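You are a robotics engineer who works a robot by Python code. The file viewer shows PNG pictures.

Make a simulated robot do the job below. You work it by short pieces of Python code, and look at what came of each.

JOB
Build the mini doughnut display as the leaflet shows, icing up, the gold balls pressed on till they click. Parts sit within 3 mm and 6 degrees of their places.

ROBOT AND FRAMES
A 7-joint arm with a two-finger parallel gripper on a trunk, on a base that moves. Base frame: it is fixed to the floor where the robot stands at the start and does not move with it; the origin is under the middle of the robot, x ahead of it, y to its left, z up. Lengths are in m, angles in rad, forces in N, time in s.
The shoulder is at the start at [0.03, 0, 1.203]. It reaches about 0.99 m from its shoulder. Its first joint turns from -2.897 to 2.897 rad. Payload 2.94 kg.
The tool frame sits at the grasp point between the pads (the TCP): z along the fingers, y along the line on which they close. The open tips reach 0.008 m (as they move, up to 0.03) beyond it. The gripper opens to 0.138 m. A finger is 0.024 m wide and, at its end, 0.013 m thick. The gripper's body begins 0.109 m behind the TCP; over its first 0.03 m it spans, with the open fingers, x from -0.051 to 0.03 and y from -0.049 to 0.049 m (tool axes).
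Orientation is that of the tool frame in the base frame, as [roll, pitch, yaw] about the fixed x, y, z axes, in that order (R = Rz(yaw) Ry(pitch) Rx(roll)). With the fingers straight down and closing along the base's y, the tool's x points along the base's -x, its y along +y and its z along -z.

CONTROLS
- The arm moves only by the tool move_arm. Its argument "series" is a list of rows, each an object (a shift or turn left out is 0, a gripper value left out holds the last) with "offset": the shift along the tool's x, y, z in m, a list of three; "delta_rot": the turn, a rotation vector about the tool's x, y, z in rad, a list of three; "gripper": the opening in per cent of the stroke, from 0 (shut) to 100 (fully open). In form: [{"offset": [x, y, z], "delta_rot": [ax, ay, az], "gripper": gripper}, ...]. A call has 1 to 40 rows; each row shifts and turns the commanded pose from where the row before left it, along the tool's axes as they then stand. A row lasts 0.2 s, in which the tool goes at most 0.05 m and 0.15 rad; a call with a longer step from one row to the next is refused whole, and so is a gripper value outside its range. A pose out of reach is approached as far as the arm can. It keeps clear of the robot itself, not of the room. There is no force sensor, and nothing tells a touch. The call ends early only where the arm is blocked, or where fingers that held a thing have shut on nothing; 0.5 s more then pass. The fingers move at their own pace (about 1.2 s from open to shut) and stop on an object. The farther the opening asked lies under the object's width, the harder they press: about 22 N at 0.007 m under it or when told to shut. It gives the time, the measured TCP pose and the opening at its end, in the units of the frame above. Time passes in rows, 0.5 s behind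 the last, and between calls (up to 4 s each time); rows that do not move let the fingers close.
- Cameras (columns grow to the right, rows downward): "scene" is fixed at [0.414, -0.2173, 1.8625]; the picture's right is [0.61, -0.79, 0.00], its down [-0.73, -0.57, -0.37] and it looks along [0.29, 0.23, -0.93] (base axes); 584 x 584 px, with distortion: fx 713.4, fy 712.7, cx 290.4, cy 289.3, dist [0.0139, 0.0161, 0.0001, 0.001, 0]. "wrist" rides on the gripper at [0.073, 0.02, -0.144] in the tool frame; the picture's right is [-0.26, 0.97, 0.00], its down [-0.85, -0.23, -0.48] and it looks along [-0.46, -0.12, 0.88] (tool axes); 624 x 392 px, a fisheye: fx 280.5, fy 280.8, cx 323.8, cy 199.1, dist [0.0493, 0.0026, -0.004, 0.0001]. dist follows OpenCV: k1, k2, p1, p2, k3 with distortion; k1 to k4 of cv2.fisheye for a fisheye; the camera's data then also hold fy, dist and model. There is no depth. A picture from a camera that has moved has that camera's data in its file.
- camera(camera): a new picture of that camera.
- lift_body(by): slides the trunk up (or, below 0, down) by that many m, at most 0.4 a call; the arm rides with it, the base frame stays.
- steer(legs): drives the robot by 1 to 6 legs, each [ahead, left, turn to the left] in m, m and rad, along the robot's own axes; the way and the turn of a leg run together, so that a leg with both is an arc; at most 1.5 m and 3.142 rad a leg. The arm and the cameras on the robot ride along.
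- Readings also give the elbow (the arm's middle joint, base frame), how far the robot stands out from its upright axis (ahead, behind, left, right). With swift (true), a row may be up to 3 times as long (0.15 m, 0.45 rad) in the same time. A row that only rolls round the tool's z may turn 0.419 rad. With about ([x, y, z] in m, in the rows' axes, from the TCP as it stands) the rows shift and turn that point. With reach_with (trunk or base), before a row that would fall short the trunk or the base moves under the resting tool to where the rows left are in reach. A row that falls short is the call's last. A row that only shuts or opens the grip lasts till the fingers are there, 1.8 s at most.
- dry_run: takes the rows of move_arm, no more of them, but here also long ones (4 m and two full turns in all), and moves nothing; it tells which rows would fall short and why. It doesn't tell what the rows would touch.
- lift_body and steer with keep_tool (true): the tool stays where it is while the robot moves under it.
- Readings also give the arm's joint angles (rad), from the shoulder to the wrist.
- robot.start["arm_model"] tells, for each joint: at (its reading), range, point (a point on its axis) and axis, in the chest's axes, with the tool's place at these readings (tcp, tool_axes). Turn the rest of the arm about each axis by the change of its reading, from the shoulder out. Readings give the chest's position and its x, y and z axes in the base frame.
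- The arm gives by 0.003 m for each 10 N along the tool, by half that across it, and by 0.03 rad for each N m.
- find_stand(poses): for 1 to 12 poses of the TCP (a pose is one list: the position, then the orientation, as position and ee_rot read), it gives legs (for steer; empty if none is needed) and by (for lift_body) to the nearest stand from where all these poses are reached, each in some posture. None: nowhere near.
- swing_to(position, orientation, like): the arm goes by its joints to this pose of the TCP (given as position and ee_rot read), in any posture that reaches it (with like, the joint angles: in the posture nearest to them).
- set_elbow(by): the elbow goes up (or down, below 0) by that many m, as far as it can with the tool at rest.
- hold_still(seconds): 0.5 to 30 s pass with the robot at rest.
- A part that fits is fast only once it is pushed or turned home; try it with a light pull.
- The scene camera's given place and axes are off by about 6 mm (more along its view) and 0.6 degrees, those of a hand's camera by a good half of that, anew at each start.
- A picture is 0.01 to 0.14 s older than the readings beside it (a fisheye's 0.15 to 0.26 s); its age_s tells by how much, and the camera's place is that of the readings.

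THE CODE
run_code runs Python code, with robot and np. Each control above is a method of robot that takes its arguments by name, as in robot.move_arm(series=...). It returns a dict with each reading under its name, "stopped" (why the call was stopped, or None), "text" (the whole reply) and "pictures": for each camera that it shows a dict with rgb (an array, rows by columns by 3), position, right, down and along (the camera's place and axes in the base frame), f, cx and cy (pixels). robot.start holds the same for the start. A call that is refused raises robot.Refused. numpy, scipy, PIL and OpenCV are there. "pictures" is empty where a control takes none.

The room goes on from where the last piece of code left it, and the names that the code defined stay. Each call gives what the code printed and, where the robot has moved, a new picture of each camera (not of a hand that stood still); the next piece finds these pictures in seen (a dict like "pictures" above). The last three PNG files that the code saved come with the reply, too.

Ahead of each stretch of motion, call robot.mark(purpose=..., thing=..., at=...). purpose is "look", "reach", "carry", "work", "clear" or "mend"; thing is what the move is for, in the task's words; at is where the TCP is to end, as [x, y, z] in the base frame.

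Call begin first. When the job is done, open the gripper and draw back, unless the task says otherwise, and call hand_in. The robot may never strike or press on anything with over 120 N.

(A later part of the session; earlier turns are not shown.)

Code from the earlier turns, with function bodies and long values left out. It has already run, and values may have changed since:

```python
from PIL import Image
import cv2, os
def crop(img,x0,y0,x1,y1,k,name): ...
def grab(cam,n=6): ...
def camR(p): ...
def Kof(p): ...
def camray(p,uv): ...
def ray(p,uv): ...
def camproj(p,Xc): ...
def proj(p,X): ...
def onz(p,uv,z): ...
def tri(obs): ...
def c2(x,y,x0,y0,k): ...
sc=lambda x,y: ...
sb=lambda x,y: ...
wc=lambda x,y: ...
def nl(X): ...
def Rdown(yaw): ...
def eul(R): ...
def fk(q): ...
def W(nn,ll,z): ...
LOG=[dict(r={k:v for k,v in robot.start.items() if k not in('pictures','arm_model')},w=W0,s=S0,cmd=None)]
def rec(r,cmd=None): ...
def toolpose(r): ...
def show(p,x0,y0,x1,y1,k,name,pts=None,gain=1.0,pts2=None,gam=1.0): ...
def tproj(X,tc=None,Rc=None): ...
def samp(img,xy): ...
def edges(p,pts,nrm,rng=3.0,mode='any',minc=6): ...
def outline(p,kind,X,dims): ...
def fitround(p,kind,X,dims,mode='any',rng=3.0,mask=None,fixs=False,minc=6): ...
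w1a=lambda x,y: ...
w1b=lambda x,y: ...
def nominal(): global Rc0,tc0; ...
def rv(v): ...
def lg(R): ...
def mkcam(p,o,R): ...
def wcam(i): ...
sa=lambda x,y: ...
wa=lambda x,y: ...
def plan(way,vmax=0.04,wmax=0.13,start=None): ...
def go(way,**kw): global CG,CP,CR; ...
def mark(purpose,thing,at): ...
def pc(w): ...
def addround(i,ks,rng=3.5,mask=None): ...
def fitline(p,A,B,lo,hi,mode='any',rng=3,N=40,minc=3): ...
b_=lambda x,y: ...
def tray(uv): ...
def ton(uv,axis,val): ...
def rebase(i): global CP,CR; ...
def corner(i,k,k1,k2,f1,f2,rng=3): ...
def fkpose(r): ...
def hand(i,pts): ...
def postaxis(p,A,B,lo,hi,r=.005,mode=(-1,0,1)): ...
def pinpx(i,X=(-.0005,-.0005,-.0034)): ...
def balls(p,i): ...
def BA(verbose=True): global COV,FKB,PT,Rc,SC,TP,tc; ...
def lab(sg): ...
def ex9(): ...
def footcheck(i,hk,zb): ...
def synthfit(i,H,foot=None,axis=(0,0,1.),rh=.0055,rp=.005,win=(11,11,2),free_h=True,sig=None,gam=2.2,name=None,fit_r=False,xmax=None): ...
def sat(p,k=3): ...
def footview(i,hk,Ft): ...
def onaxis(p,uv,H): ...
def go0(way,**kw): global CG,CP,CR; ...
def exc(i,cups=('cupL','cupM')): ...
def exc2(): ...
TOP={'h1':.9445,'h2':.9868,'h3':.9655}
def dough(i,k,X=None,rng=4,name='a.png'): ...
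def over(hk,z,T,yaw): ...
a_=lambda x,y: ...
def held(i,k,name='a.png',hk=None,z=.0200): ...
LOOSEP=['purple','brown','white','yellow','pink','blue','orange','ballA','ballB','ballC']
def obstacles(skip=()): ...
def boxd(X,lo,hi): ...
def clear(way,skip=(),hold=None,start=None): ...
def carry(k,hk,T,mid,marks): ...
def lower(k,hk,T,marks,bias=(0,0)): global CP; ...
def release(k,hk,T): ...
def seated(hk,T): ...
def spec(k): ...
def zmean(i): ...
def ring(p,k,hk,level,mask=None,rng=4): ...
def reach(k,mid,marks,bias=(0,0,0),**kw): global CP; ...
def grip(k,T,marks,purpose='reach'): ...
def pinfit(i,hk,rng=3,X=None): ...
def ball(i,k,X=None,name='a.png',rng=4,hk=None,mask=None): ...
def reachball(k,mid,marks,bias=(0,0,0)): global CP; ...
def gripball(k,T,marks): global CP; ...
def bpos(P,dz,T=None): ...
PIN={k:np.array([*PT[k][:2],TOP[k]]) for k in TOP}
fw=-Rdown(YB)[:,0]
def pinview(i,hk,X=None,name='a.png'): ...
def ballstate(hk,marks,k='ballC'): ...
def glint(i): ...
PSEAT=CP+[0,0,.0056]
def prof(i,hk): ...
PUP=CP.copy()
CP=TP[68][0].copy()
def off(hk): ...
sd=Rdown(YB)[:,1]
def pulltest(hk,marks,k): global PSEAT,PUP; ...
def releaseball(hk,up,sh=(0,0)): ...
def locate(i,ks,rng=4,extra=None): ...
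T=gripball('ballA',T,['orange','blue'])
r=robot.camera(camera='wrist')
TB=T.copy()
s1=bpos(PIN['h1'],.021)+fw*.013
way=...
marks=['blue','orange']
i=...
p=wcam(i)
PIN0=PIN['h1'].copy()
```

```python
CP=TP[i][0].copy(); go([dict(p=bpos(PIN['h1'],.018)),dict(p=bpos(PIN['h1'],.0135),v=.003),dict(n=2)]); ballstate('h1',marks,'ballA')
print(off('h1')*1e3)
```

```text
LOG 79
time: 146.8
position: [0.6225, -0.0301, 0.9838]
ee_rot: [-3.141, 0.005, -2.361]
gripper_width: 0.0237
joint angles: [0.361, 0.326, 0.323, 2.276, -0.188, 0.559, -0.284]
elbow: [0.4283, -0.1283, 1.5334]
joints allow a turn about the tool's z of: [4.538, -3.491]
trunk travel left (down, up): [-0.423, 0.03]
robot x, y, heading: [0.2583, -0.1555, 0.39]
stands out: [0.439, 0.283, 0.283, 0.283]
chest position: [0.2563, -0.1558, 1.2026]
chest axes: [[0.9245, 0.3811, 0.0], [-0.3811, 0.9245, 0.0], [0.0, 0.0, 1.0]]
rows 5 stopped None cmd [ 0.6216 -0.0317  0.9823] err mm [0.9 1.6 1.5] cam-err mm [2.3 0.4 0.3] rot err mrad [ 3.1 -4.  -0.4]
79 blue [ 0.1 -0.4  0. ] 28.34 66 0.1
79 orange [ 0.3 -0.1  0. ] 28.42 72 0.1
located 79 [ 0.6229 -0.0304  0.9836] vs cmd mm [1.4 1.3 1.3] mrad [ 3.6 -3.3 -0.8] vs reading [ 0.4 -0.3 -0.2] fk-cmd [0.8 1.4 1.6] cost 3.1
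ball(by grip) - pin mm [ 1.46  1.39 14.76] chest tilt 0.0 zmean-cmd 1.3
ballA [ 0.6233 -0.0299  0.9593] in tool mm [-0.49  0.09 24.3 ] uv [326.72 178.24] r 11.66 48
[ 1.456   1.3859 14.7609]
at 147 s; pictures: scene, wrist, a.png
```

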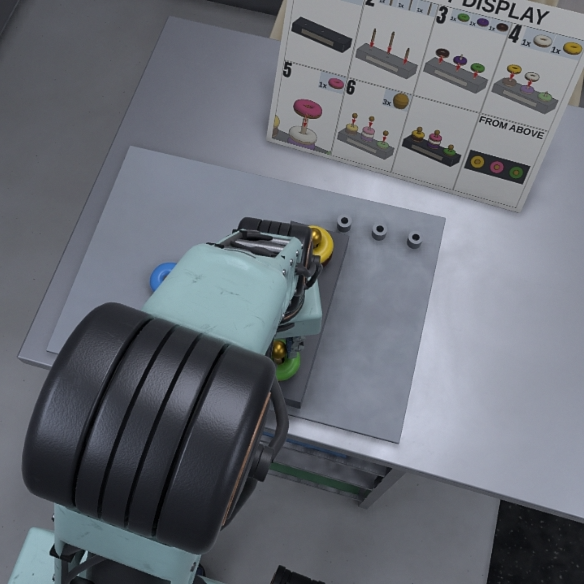

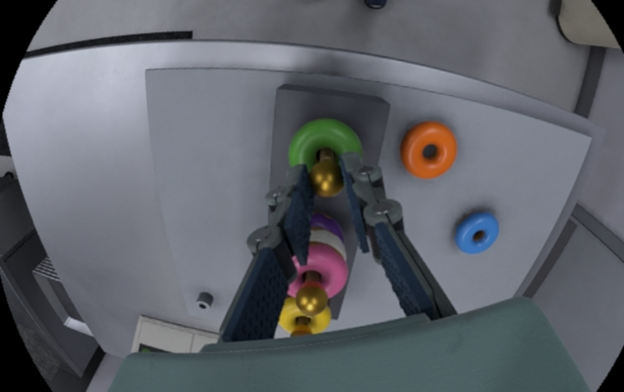

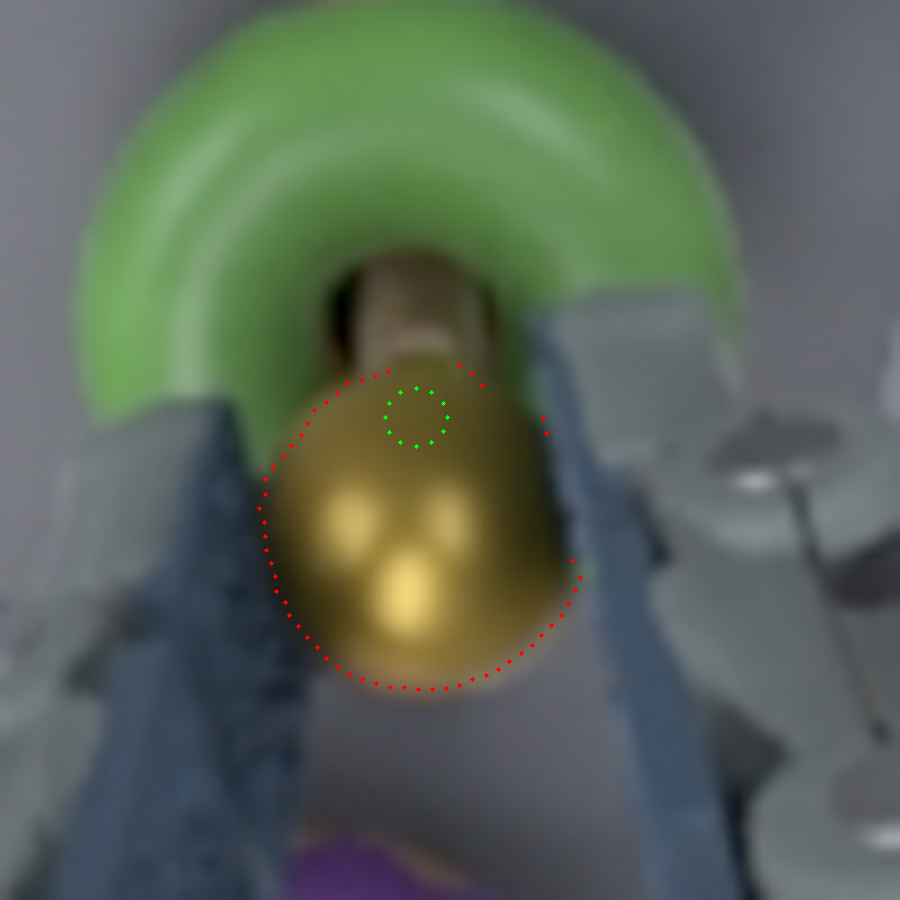

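```python
print(LOG[79].keys())
for j in list(range(57,66))+list(range(67,76))+[77,78,79]:
    c=LOG[j].get('cmd',None)
    print(j,(c[0]*1e3).round(1),'TP',(TP[j][0]*1e3).round(1) if j in TP else None,'read',(np.array(LOG[j]['r']['position'])*1e3).round(1),'fk',((fkpose(LOG[j]['r'])[0]+FKB)*1e3).round(1))
pinview(79,'h1',name='b.png')
```

```text
dict_keys(['r', 'w', 's', 'cmd'])
57 [ 788.6   41.1 1010.6] TP [ 789.6   40.  1011.3] read [ 789.2   39.  1012. ] fk [ 788.7   39.6 1011.8]
58 [ 780.1   31.8 1002.1] TP [ 780.2   31.7 1000.9] read [ 780.7   32.4 1002. ] fk [ 780.2   31.5 1001.2]
59 [780.   31.9 995.6] TP [780.4  31.9 993.8] read [780.6  31.4 994.6] fk [779.6  31.7 993.6]
60 [779.8  31.9 987.6] TP [780.6  32.3 990.2] read [780.4  32.2 991.4] fk [780.3  33.1 989.9]
61 [779.5  31.7 984.6] TP [780.8  32.8 988.6] read [780.9  33.8 988.4] fk [781.4  33.9 989.3]
62 [779.5  31.7 993.8] TP [780.   31.9 992.6] read [779.9  31.5 993.4] fk [781.4  32.8 992.6]
63 [ 779.5   31.7 1004.8] TP [ 780.    31.7 1003.9] read [ 780.5   33.1 1004.3] fk [ 780.9   31.8 1003.7]
64 [ 781.7   33.8 1004.8] TP [ 781.    33.6 1004. ] read [ 780.3   33.4 1004.3] fk [ 781.9   33.8 1003.5]
65 [779.1  31.5 986.7] TP [779.8  31.4 988.8] read [779.7  31.8 989.6] fk [780.1  32.2 989.6]
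67 [720.5 138.  901.5] TP [720.3 137.1 901.2] read [719.9 136.6 901.3] fk [719.6 137.5 901.3]
68 [ 709.1    9.2 1031.6] TP [ 710.3    7.1 1031.4] read [ 710.3    6.8 1031.6] fk [ 709.7    6.6 1030.9]
69 [ 699.2    0.3 1024.1] TP [ 697.     0.5 1025.1] read [ 697.6    0.4 1025.9] fk [ 696.3    1.  1025.6]
70 [ 701.3    0.1 1022.1] TP [ 698.8    1.9 1022.8] read [ 699.5    2.2 1024.1] fk [ 697.9    1.1 1023. ]
71 [ 701.5   -1.6 1021.7] TP [ 698.8    0.4 1021.6] read [ 699.3    1.2 1022.1] fk [ 698.7    0.8 1022.3]
72 [ 701.7   -1.6 1017.4] TP [ 698.8    0.2 1018. ] read [ 698.4    0.1 1018.9] fk [ 698.5    0.4 1018.7]
73 [ 701.7   -1.8 1004.9] TP [ 699.    -0.  1010.2] read [ 699.4    0.4 1009.6] fk [ 697.6   -0.7 1009. ]
74 [ 702.5    0.5 1022. ] TP [ 701.     1.8 1023.3] read [ 700.5    2.  1024.1] fk [ 700.5    2.1 1023.2]
75 [ 701.6   -2.  1004.5] TP [ 700.3    0.5 1008.9] read [ 699.9   -0.1 1008.6] fk [ 699.5    0.2 1009.4]
77 [ 655.6 -169.4  901.5] TP [ 654.7 -167.2  901.7] read [ 655.1 -166.5  902. ] fk [ 654.2 -167.4  902.3]
78 [630.3 -21.7 989.8] TP [628.4 -21.1 986.9] read [628.9 -20.8 987.4] fk [627.9 -21.1 986.9]
79 [621.6 -31.7 982.3] TP [622.9 -30.4 983.6] read [622.5 -30.1 983.8] fk [622.4 -30.4 983.9]
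at 147 s; pictures: b.png
```

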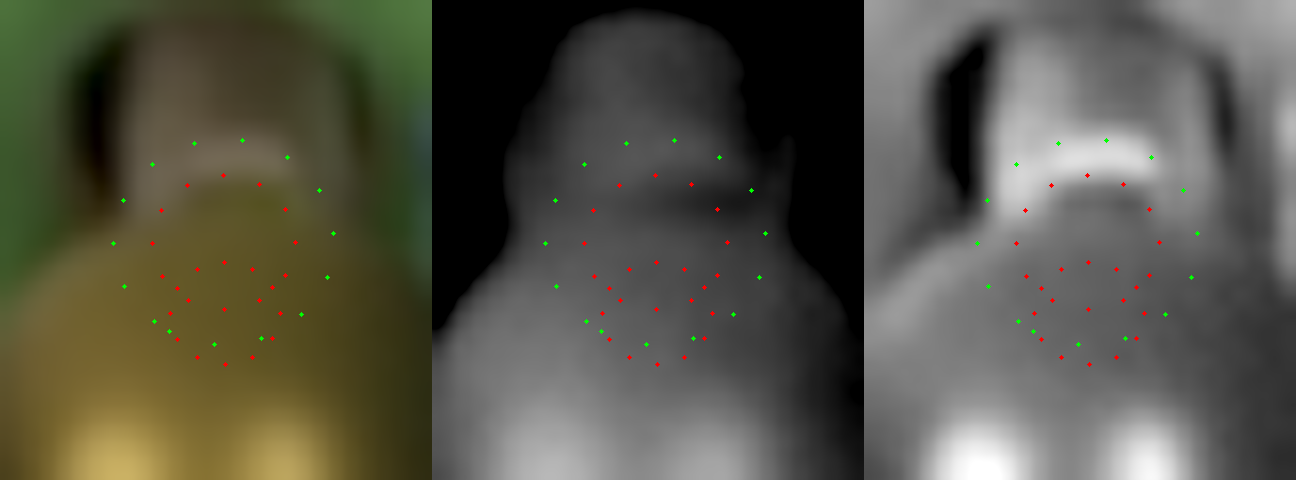

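```python
d=off('h1')
go([dict(p=CP+[-d[0]-.0001,-d[1],-.0022]),dict(n=2)]); ballstate('h1',marks,'ballA')
print(off('h1')*1e3);pinview(len(LOG)-1,'h1',name='b.png')
```

```text
LOG 80
time: 147.5
position: [0.6215, -0.0312, 0.9822]
ee_rot: [-3.141, 0.003, -2.361]
gripper_width: 0.0237
joint angles: [0.363, 0.325, 0.321, 2.286, -0.19, 0.55, -0.286]
elbow: [0.4283, -0.1283, 1.5334]
joints allow a turn about the tool's z of: [4.538, -3.491]
trunk travel left (down, up): [-0.423, 0.03]
robot x, y, heading: [0.2583, -0.1555, 0.39]
stands out: [0.436, 0.283, 0.283, 0.283]
chest position: [0.2563, -0.1558, 1.2026]
chest axes: [[0.9245, 0.3811, -0.0001], [-0.3811, 0.9245, 0.0], [0.0, 0.0, 1.0]]
rows 3 stopped None cmd [ 0.62   -0.0331  0.9801] err mm [1.5 1.9 2.1] cam-err mm [ 0.5 -0.4  1.2] rot err mrad [ 1.7 -2.5 -0.4]
80 blue [0.7 0.5 0. ] 28.42 67 0.11
80 orange [0.6 0.4 0. ] 28.57 72 0.14
located 80 [ 0.6205 -0.0325  0.9817] vs cmd mm [0.5 0.6 1.6] mrad [ 2.7 -2.7  0.3] vs reading [-1.  -1.3 -0.5] fk-cmd [0.1 0.6 1.9] cost 3.8
ball(by grip) - pin mm [-1.   -0.75 12.9 ] chest tilt -0.0001 zmean-cmd 1.7
ballA [ 0.6211 -0.0321  0.9574] in tool mm [-0.62 -0.14 24.3 ] uv [326.43 178.51] r 11.61 46
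[-0.999  -0.747  12.9047]
at 148 s; pictures: scene, wrist, a.png, b.png
```

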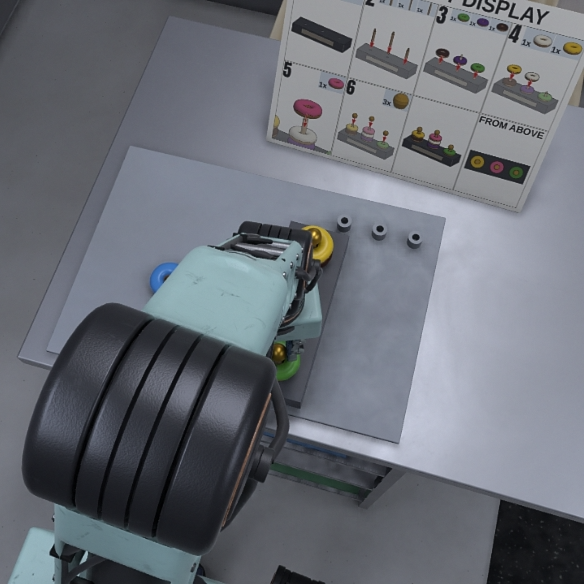

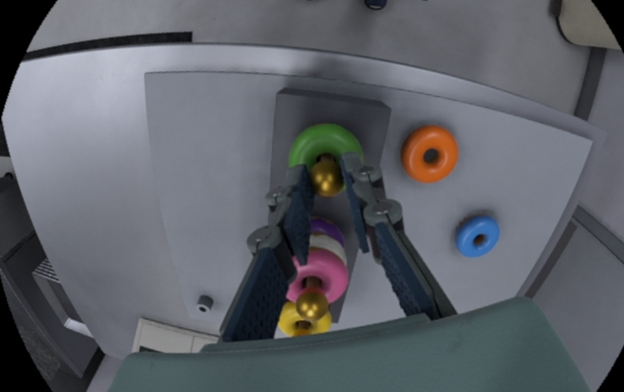

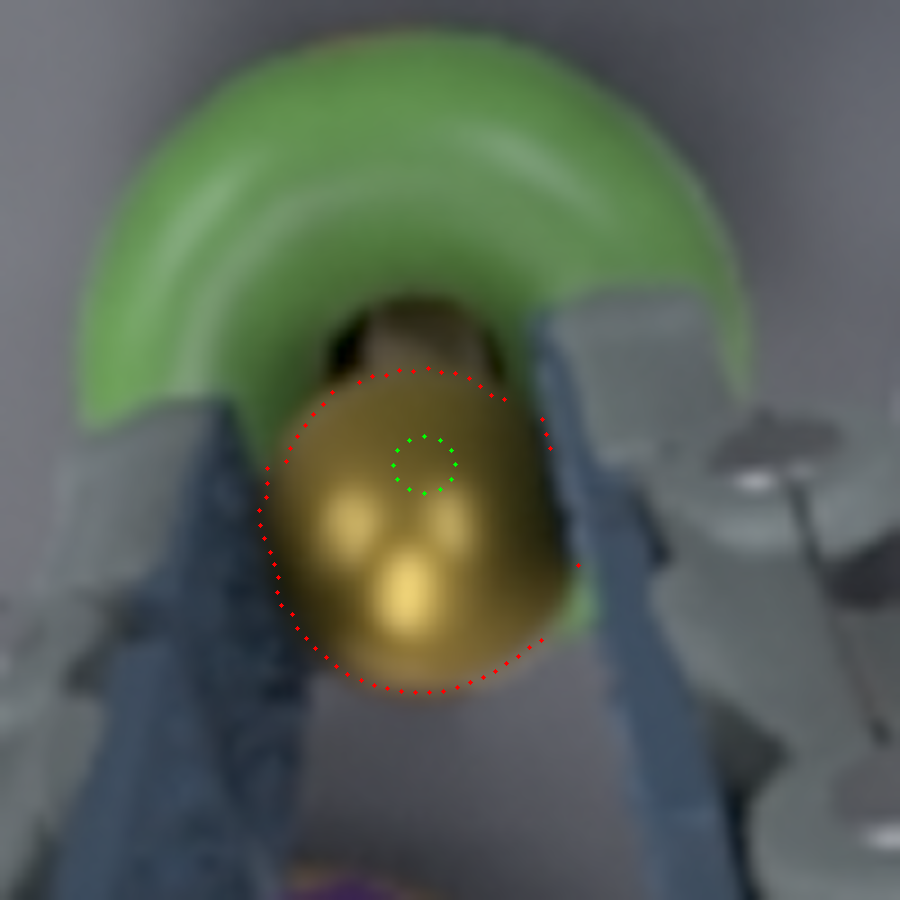

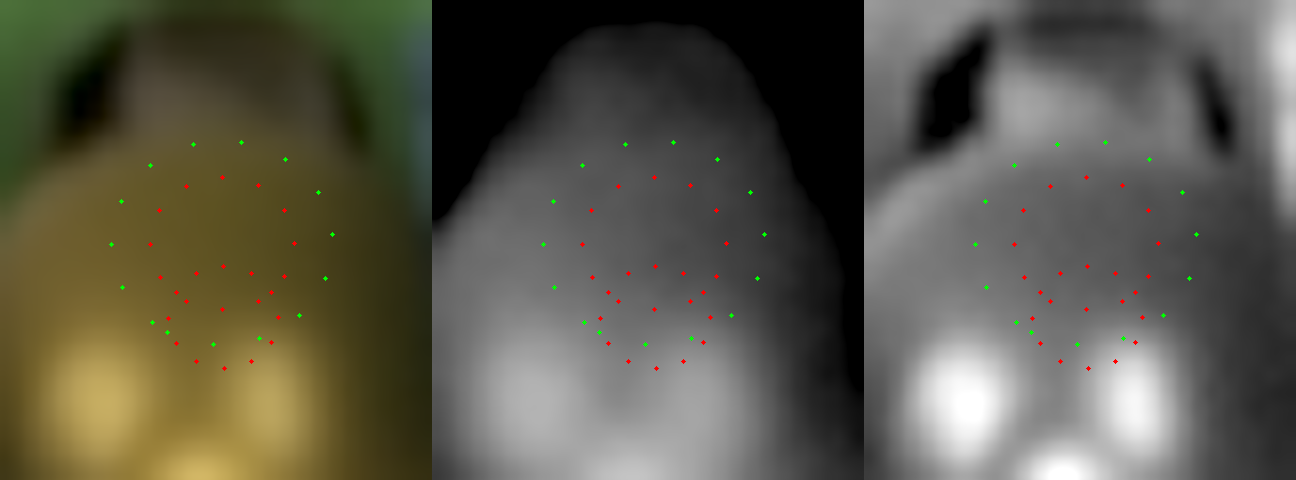

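```python
d=off('h1')
go([dict(p=CP+[-d[0]*1.15,-d[1]*1.15,-.0006]),dict(n=2)]); ballstate('h1',marks,'ballA')
print(off('h1')*1e3);pinview(len(LOG)-1,'h1',name='b.png')
```

```text
LOG 81
time: 148.2
position: [0.6218, -0.0317, 0.9812]
ee_rot: [-3.141, 0.003, -2.361]
gripper_width: 0.0237
joint angles: [0.36, 0.33, 0.319, 2.281, -0.192, 0.552, -0.283]
elbow: [0.4318, -0.1299, 1.5317]
joints allow a turn about the tool's z of: [4.538, -3.491]
trunk travel left (down, up): [-0.423, 0.03]
robot x, y, heading: [0.2583, -0.1555, 0.39]
stands out: [0.438, 0.283, 0.283, 0.283]
chest position: [0.2563, -0.1558, 1.2026]
chest axes: [[0.9245, 0.3811, 0.0], [-0.3811, 0.9245, 0.0], [0.0, 0.0, 1.0]]
rows 3 stopped None cmd [ 0.6211 -0.0322  0.9795] err mm [0.7 0.5 1.7] cam-err mm [0.2 0.6 1.3] rot err mrad [ 1.7 -2.5 -0.4]
81 blue [-0.9 -1.1  0. ] 28.33 68 0.09
81 orange [-0.7 -0.9  0. ] 28.48 72 0.11
located 81 [ 0.622  -0.0314  0.9814] vs cmd mm [0.9 0.9 1.9] mrad [ 2.5 -2.4  0. ] vs reading [0.2 0.3 0.2] fk-cmd [-0.   0.2  1.8] cost 2.3
ball(by grip) - pin mm [ 0.54  0.42 12.62] chest tilt 0.0 zmean-cmd 1.8
ballA [ 0.6227 -0.031   0.9571] in tool mm [-0.63 -0.24 24.3 ] uv [326.28 178.55] r 11.57 50
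[ 0.5356  0.4191 12.6217]
at 148 s; pictures: scene, wrist, a.png, b.png
```

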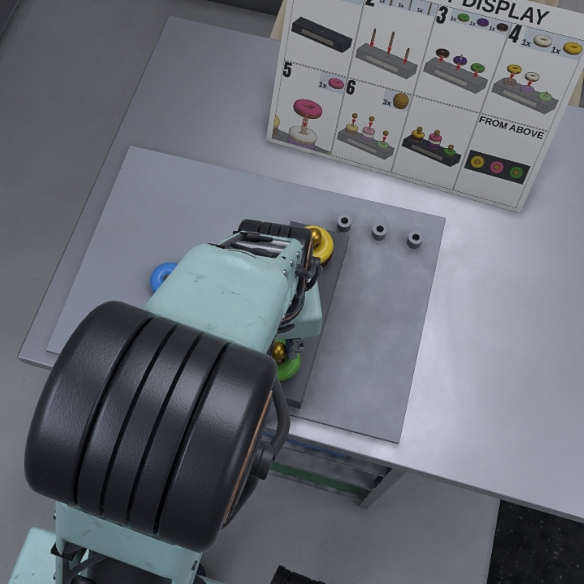

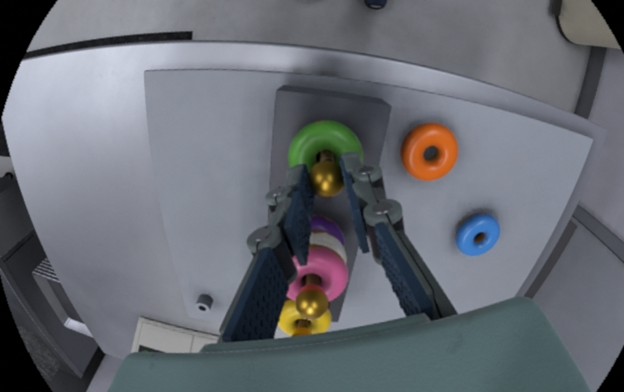

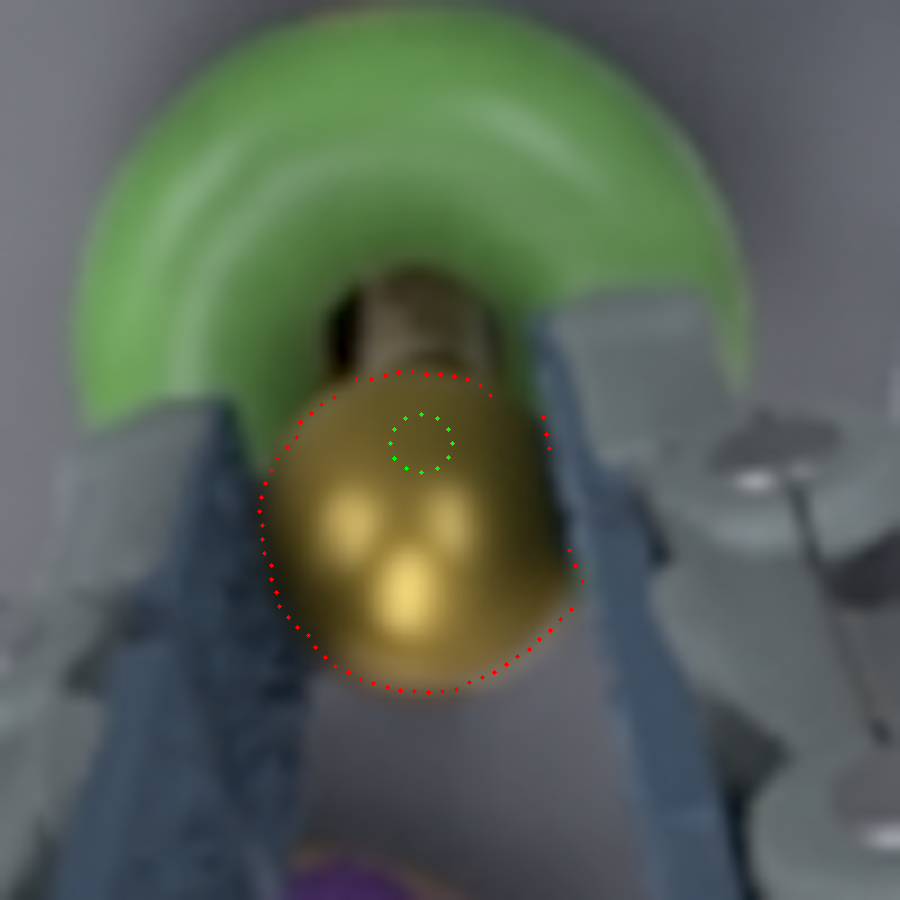

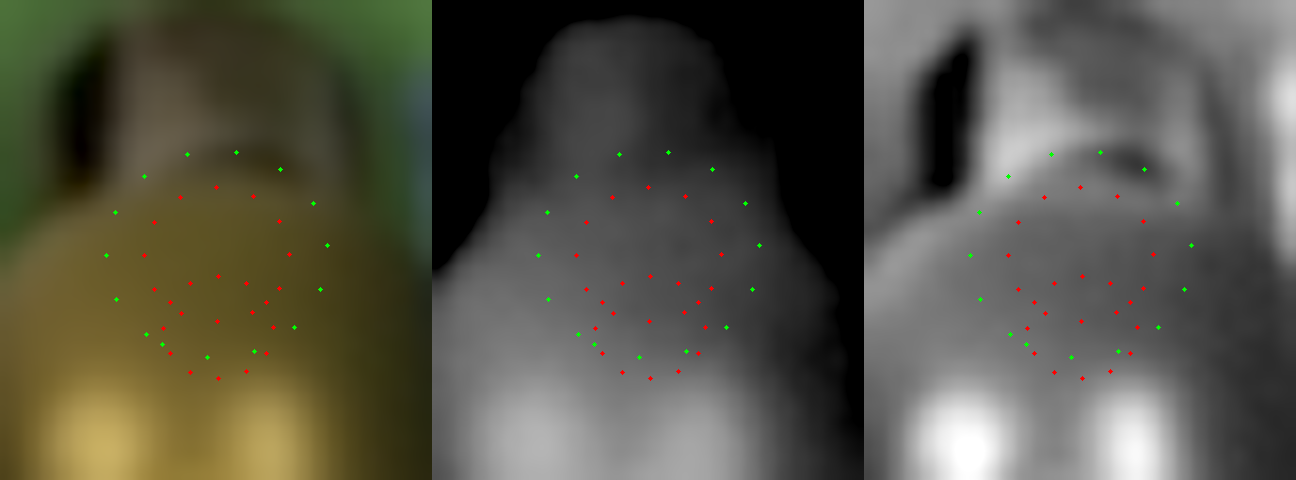

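```python
d=off('h1')
go([dict(p=CP+[-d[0]*.8-.0001,-d[1]*.8+.0002,-.0015]),dict(p=CP+[-d[0]*.8-.0001,-d[1]*.8+.0002,-.0056],v=.0021),dict(n=2)]); ballstate('h1',marks,'ballA')
print(off('h1')*1e3)
```

```text
LOG 82
time: 149.3
position: [0.6233, -0.0307, 0.9758]
ee_rot: [-3.141, 0.003, -2.361]
gripper_width: 0.0237
joint angles: [0.353, 0.346, 0.312, 2.283, -0.201, 0.534, -0.274]
elbow: [0.4368, -0.1313, 1.5306]
joints allow a turn about the tool's z of: [4.538, -3.491]
trunk travel left (down, up): [-0.423, 0.03]
robot x, y, heading: [0.2583, -0.1555, 0.39]
stands out: [0.438, 0.283, 0.283, 0.283]
chest position: [0.2563, -0.1558, 1.2026]
chest axes: [[0.9245, 0.3811, 0.0], [-0.3811, 0.9245, 0.0], [0.0, 0.0, 1.0]]
rows 5 stopped None cmd [ 0.6206 -0.0324  0.9739] err mm [2.7 1.7 1.9] cam-err mm [0.6 0.6 1.6] rot err mrad [ 1.7 -2.5 -0.4]
82 blue [-0.1 -0.7  0. ] 28.37 65 0.08
82 orange [ 0.  -0.4  0. ] 28.47 69 0.14
located 82 [ 0.6221 -0.0311  0.9757] vs cmd mm [1.5 1.3 1.8] mrad [ 2.7 -2.4  0.2] vs reading [-1.2 -0.4 -0.1] fk-cmd [0.7 0.8 1.3] cost 3.8
ball(by grip) - pin mm [0.65 0.66 6.91] chest tilt 0.0 zmean-cmd 1.7
ballA [ 0.6228 -0.0308  0.9514] in tool mm [-0.6  -0.17 24.3 ] uv [326.37 178.49] r 11.6 47
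[0.6457 0.6616 6.914 ]
at 149 s; pictures: scene, wrist, a.png
```

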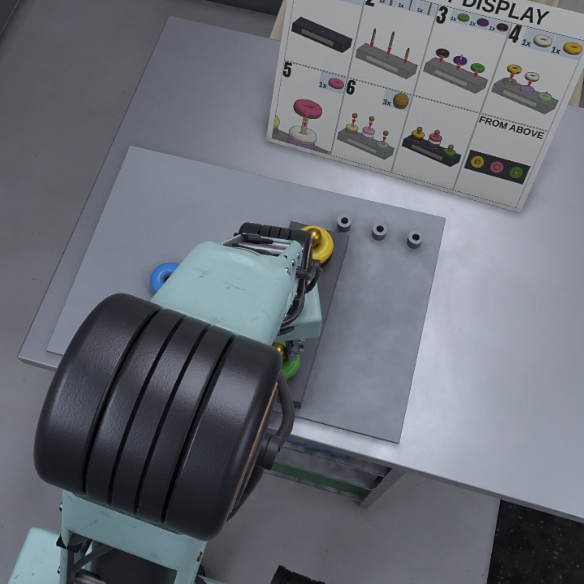

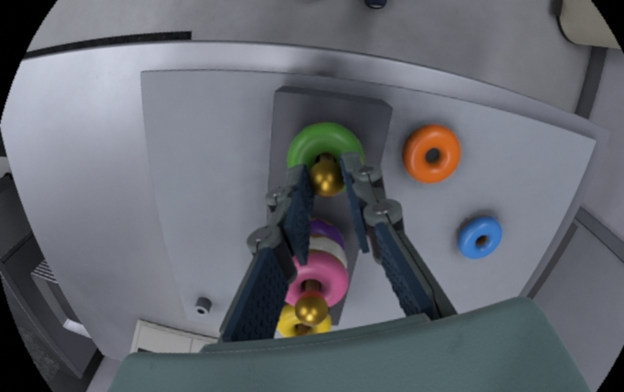

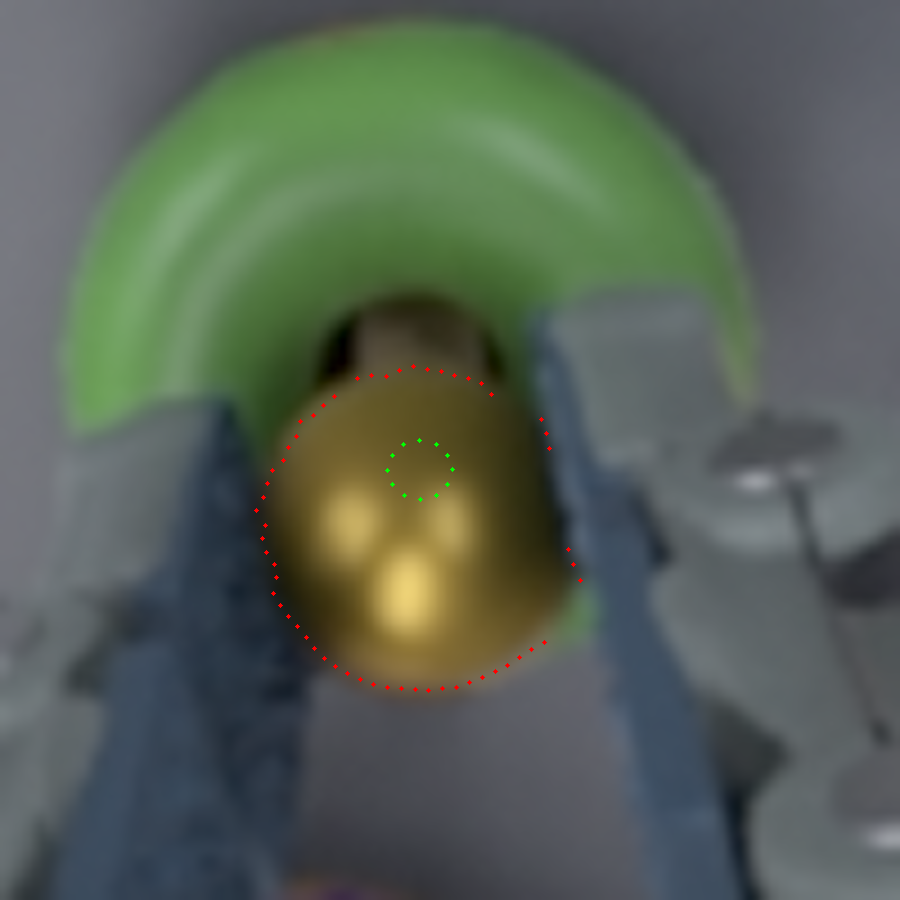

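```python
i=len(LOG)-1;FREE=zmean(i)-CP[2];d=off('h1')
mark('work','gold ball',bpos(PIN['h1'],.001))
go([dict(p=CP+[-.0007,-.0006,-.005],v=.0026),dict(p=CP+[-.0007,-.0006,-.0125],v=.0025),dict(n=2)]); ballstate('h1',marks,'ballA')
print(off('h1')*1e3,FREE)
```

```text
LOG 83
time: 150.8
position: [0.623, -0.0329, 0.966]
ee_rot: [-3.139, 0.007, -2.361]
gripper_width: 0.0234
joint angles: [0.342, 0.367, 0.3, 2.29, -0.218, 0.504, -0.262]
elbow: [0.4435, -0.1257, 1.5269]
joints allow a turn about the tool's z of: [4.538, -3.491]
trunk travel left (down, up): [-0.423, 0.03]
robot x, y, heading: [0.2583, -0.1555, 0.39]
stands out: [0.437, 0.283, 0.283, 0.283]
chest position: [0.2558, -0.156, 1.2026]
chest axes: [[0.9245, 0.3811, 0.0006], [-0.3811, 0.9245, 0.0], [-0.0005, -0.0002, 1.0]]
rows 7 stopped None cmd [ 0.6199 -0.033   0.9614] err mm [3.1 0.1 4.6] cam-err mm [ 1.2 -0.5  5.8] rot err mrad [ 3.1 -6.8 -0.4]
83 blue [ 0.1 -0.6  0. ] 28.4 66 0.09
83 orange [-0.  -0.5  0. ] 28.56 72 0.15
located 83 [ 0.6221 -0.0325  0.9669] vs cmd mm [2.1 0.5 5.5] mrad [ 3.8 -5.9  0.9] vs reading [-0.9  0.4  0.9] fk-cmd [0.7 0.8 5.1] cost 4.8
ball(by grip) - pin mm [ 0.65 -0.71 -1.91] chest tilt 0.0006 zmean-cmd 5.4
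ballA [ 0.624  -0.0318  0.9426] in tool mm [-1.74 -0.86 24.31] uv [325.8  180.26] r 11.52 42
[ 0.6535 -0.7143 -1.9149] 0.0017403067976474729
at 151 s; pictures: scene, wrist, a.png
```

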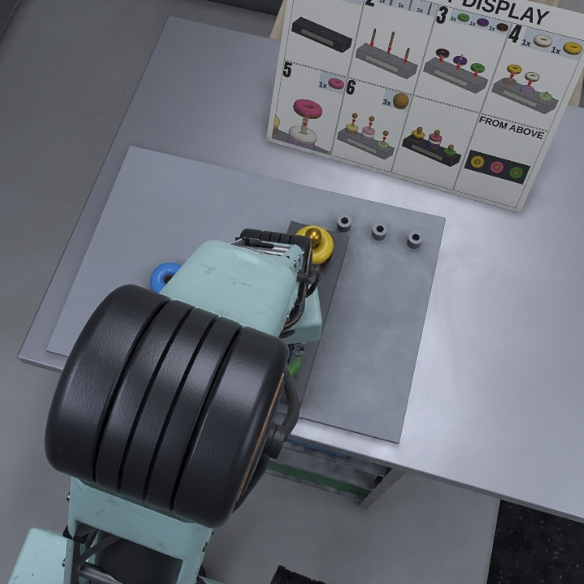

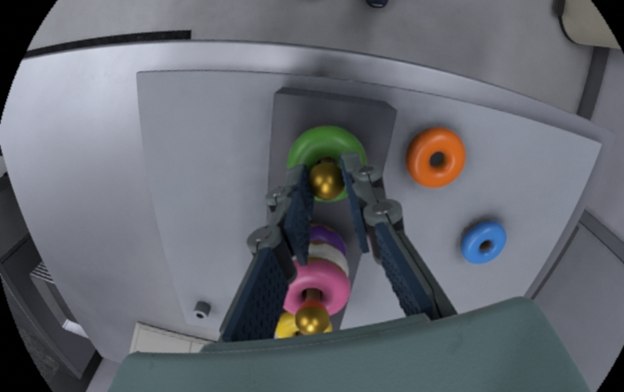

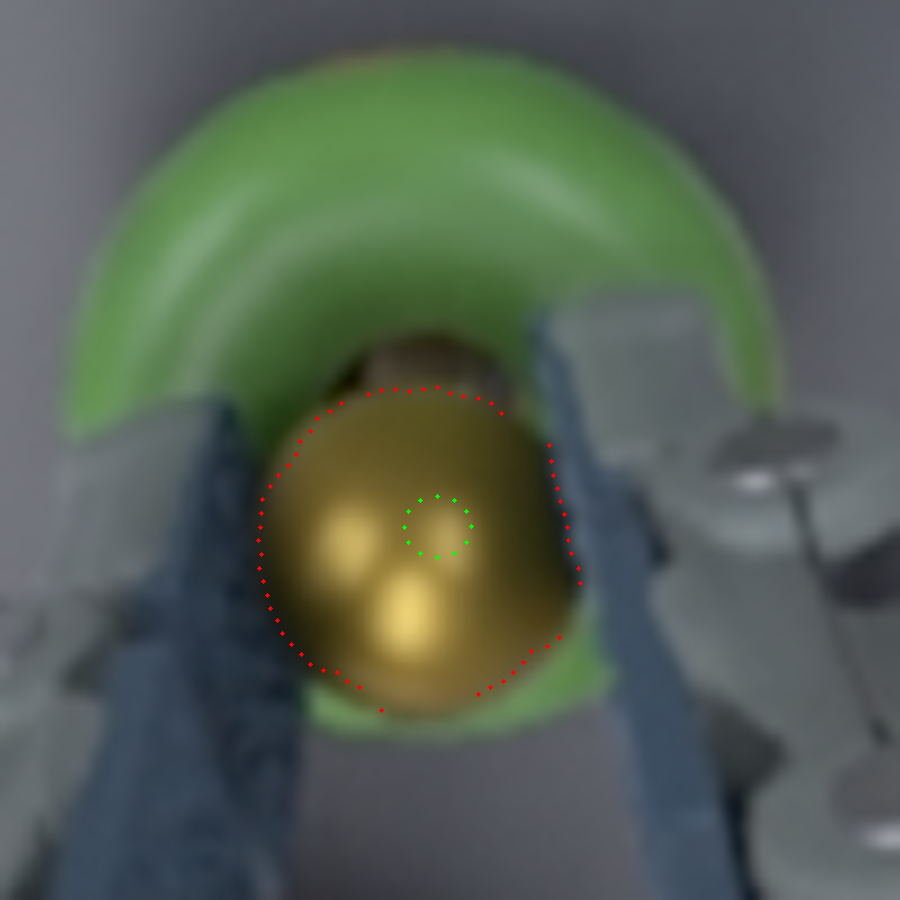

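```python
pulltest('h1',marks,'ballA');print(PSEAT,PUP)
```

```text
LOG 84
time: 152.3
position: [0.6216, -0.0297, 0.9792]
ee_rot: [-3.137, 0.004, -2.36]
gripper_width: 0.0234
joint angles: [0.346, 0.335, 0.312, 2.283, -0.199, 0.543, -0.269]
elbow: [0.4294, -0.1237, 1.5333]
joints allow a turn about the tool's z of: [4.538, -3.665]
trunk travel left (down, up): [-0.423, 0.03]
robot x, y, heading: [0.2583, -0.1555, 0.39]
stands out: [0.438, 0.283, 0.283, 0.283]
chest position: [0.2564, -0.156, 1.2026]
chest axes: [[0.9245, 0.3811, 0.0], [-0.3811, 0.9245, 0.0002], [0.0001, -0.0002, 1.0]]
rows 7 stopped None cmd [ 0.6207 -0.0307  0.9781] err mm [0.9 1.  1.1] cam-err mm [0.2 0.5 0.8] rot err mrad [-0.4 -6.1  0.6]
84 blue [0.2 0.8 0. ] 28.47 67 0.1
84 orange [0.2 0.4 0. ] 28.59 72 0.12
located 84 [ 0.6214 -0.0303  0.9789] vs cmd mm [0.6 0.4 0.8] mrad [ 0.2 -4.4  0.3] vs reading [-0.2 -0.6 -0.3] fk-cmd [0.2 0.4 0.9] cost 3.3
ball(by grip) - pin mm [-0.09  1.44 10.12] chest tilt 0.0 zmean-cmd 1.0
ballA [ 0.6234 -0.0292  0.9546] in tool mm [-2.16 -0.61 24.31] uv [326.34 180.74] r 11.85 52
[ 0.6199 -0.033   0.9651] [ 0.6199 -0.033   0.9756]
at 152 s; pictures: scene, wrist, a.png, b.png
```

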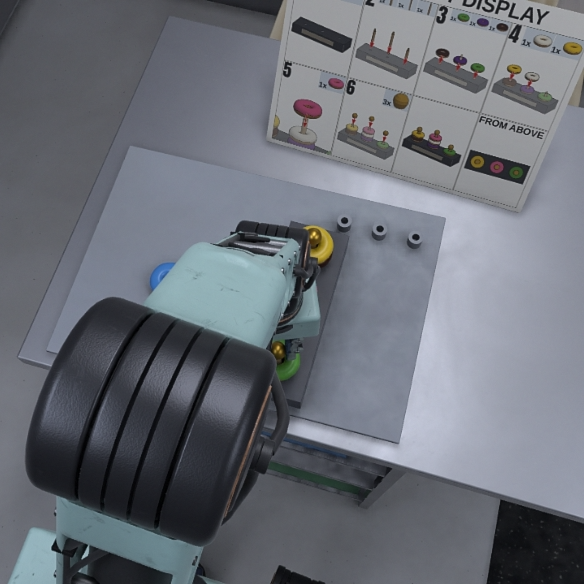

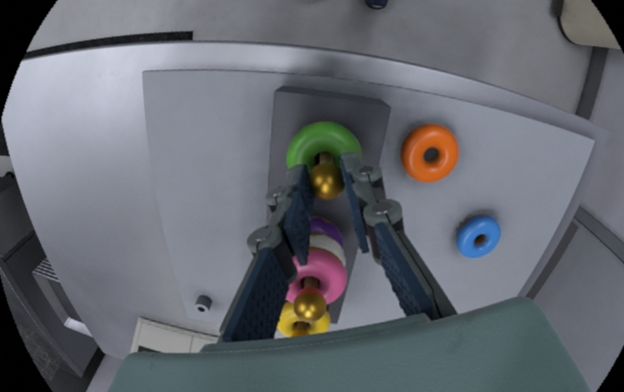

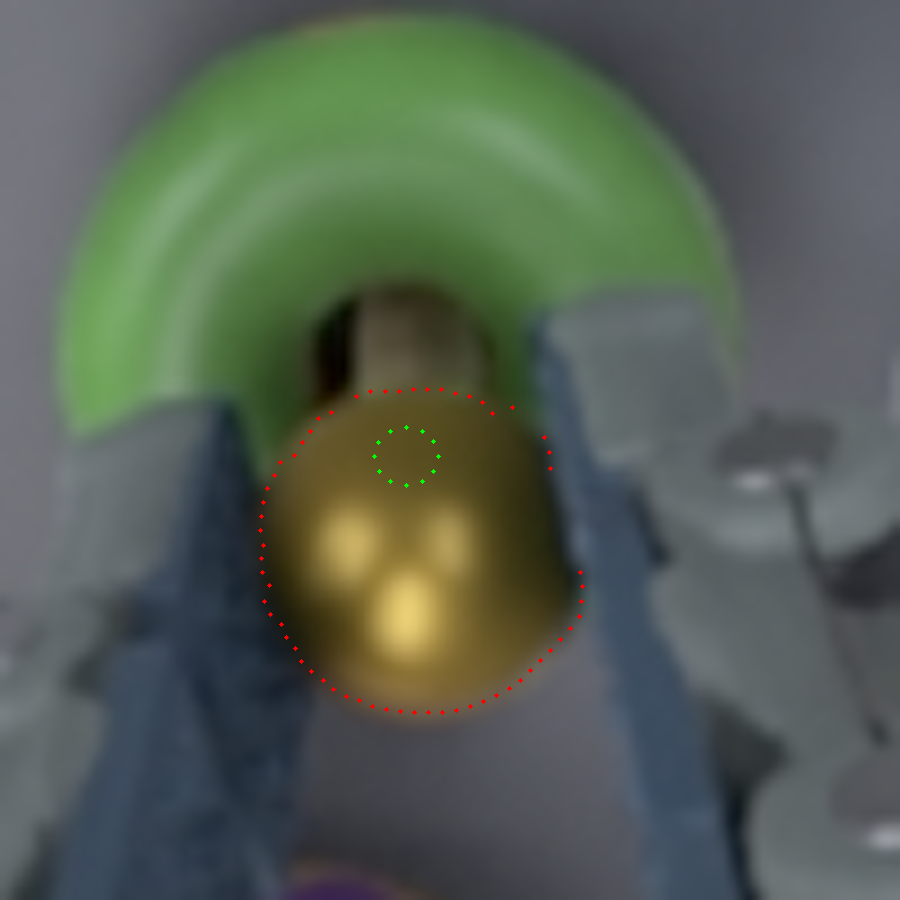

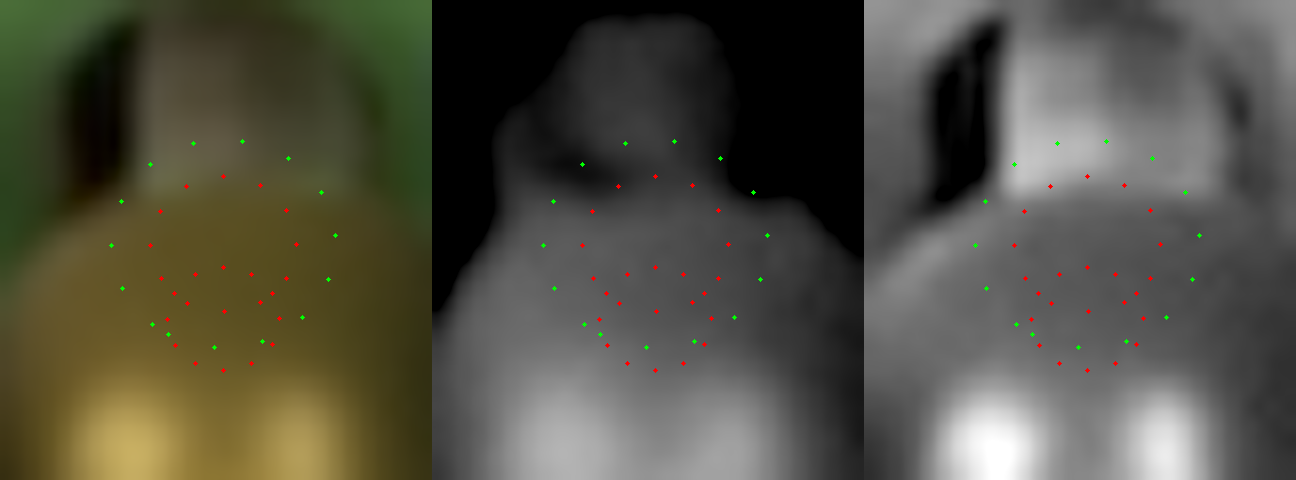

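```python
tl=[]
for j in (79,81,80,84):
    p=wcam(j);F=p['f32'][146:172,312:341]
    g=F[...,2];g=np.clip((g-np.percentile(g,2))/(np.percentile(g[6:18,7:22],100)-np.percentile(g,2)),0,1)
    a=cv2.resize(g.astype(np.float32),None,fx=12,fy=12,interpolation=cv2.INTER_CUBIC)
    c=cv2.resize((F/F[6:18,7:22].max()).astype(np.float32),None,fx=12,fy=12,interpolation=cv2.INTER_CUBIC)
    tl.append(np.vstack([np.repeat(a[...,None],3,2),c]))
    sh=outline(p,'circle',PIN['h1']-[0,0,.0085],[.005])[0];print(j,'shoulder front row if the post stayed',sh[:,1].min().round(1))
    for cols in((322,325),(325,328),(328,331)):
        print('  ',cols,p['f32'][153:167,cols[0]:cols[1],2].mean(1).round(1 if F.max()>2 else 3))
Image.fromarray((np.clip(np.hstack(tl),0,1)*255).astype(np.uint8)).save('a.png')
```

```text
79 shoulder front row if the post stayed 156.2
   (322, 325) [31.8 32.9 36.4 40.3 45.6 48.2 39.7 31.5 26.6 22.8 20.2 18.4 17.6 17.4]
   (325, 328) [20.5 22.1 26.4 39.2 51.  46.2 26.9 18.2 18.9 19.2 17.7 16.2 16.  16.1]
   (328, 331) [17.3 19.  21.5 30.2 40.9 42.  28.  19.9 18.2 17.3 16.1 15.2 14.1 14.1]
81 shoulder front row if the post stayed 159.0
   (322, 325) [19.8 27.4 31.8 34.5 37.9 42.7 41.4 34.5 28.1 23.2 18.6 17.  16.2 16.7]
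   (325, 328) [14.7 16.1 17.3 21.1 28.1 31.2 22.  19.8 21.8 21.  17.6 15.9 15.3 14.7]
   (328, 331) [13.2 13.6 13.4 14.8 18.1 19.  11.7  9.8 16.2 19.6 17.  14.5 13.2 12.7]
80 shoulder front row if the post stayed 161.3
   (322, 325) [12.6  8.2 10.2 14.8 22.4 29.7 32.7 32.2 28.9 24.4 20.1 17.5 16.8 16.6]
   (325, 328) [ 8.2  5.5  8.2 10.8 15.7 21.8 25.8 25.9 23.8 20.8 17.8 16.2 14.8 14.2]
   (328, 331) [10.3  6.8  9.  10.9 12.5 14.7 17.3 19.4 20.6 19.7 16.5 14.2 13.3 13.3]
84 shoulder front row if the post stayed 160.2
   (322, 325) [13.1 17.6 23.2 26.4 26.9 28.3 33.6 38.3 40.4 37.8 29.9 20.9 16.8 15. ]
   (325, 328) [10.  13.3 15.8 17.4 18.8 21.8 26.  30.2 31.9 29.1 23.9 18.6 15.2 14.2]
   (328, 331) [10.2 10.9 13.2 14.2 15.2 17.3 20.9 23.8 24.5 24.6 24.3 18.  13.8 13.5]
at 152 s; pictures: a.png
```

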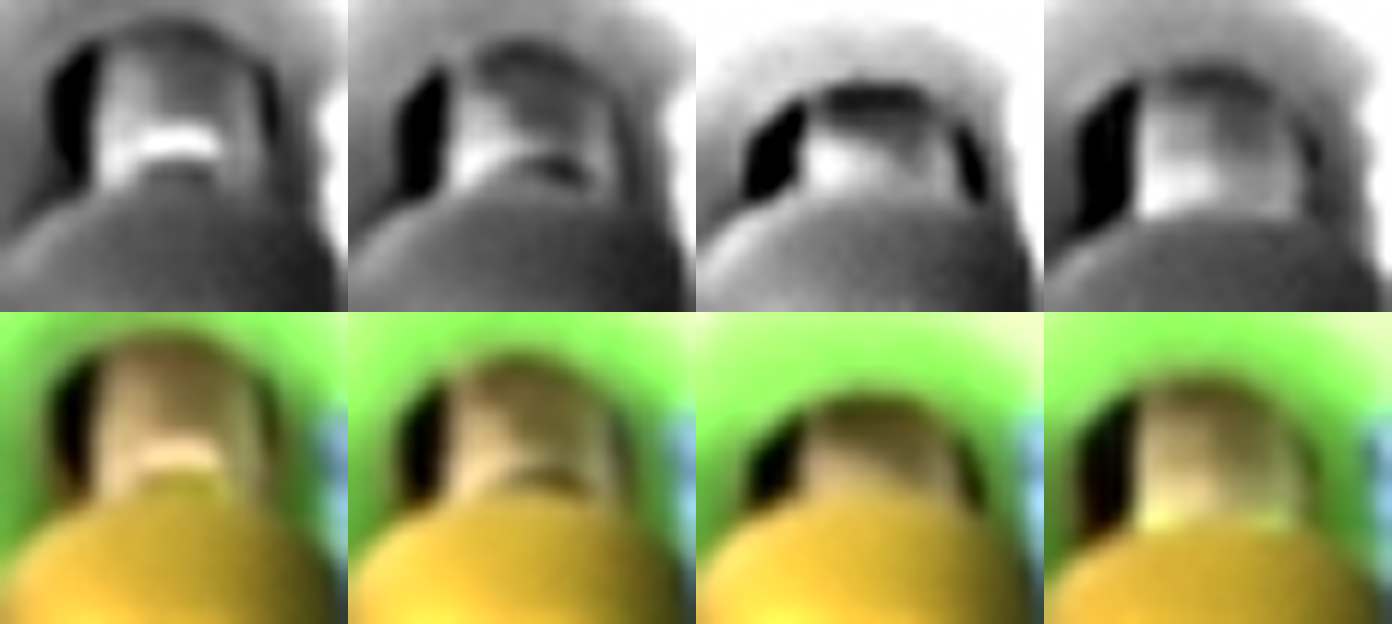

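```python
mark('work','gold ball',PSEAT)
sh=np.array([-.0003,.0006,0])
go([dict(p=PUP+sh),dict(p=PSEAT+sh+[0,0,.001],v=.005),dict(p=PSEAT+sh+[0,0,-.004],v=.003),dict(n=2)]); ballstate('h1',marks,'ballA');print(off('h1')*1e3)
```

```text
LOG 85
time: 153.8
position: [0.6208, -0.0317, 0.9678]
ee_rot: [-3.138, 0.007, -2.359]
gripper_width: 0.0234
joint angles: [0.337, 0.367, 0.297, 2.292, -0.218, 0.501, -0.258]
elbow: [0.4412, -0.129, 1.5273]
joints allow a turn about the tool's z of: [4.538, -3.665]
trunk travel left (down, up): [-0.423, 0.03]
robot x, y, heading: [0.2583, -0.1555, 0.39]
stands out: [0.437, 0.283, 0.283, 0.283]
chest position: [0.2569, -0.1558, 1.2032]
chest axes: [[0.9245, 0.3811, 0.0006], [-0.3811, 0.9245, 0.0], [-0.0006, -0.0002, 1.0]]
rows 7 stopped None cmd [ 0.6196 -0.0324  0.9611] err mm [1.2 0.7 6.7] cam-err mm [1.2 1.  3.9] rot err mrad [ 2.4 -7.5  1.6]
85 blue [0.3 0.6 0. ] 28.46 67 0.09
85 orange [0.3 0.2 0. ] 28.62 72 0.15
located 85 [ 0.6211 -0.0315  0.9664] vs cmd mm [1.4 0.9 5.3] mrad [ 3.5 -6.8  1.1] vs reading [ 0.3  0.2 -1.4] fk-cmd [1.6 1.  5.5] cost 4.9
ball(by grip) - pin mm [-0.33  0.3  -2.45] chest tilt 0.0006 zmean-cmd 5.5
ballA [ 0.6233 -0.0304  0.9421] in tool mm [-2.21 -0.73 24.32] uv [326.19 180.84] r 11.72 38
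[-0.328   0.3049 -2.4472]
at 154 s; pictures: scene, wrist, a.png
```

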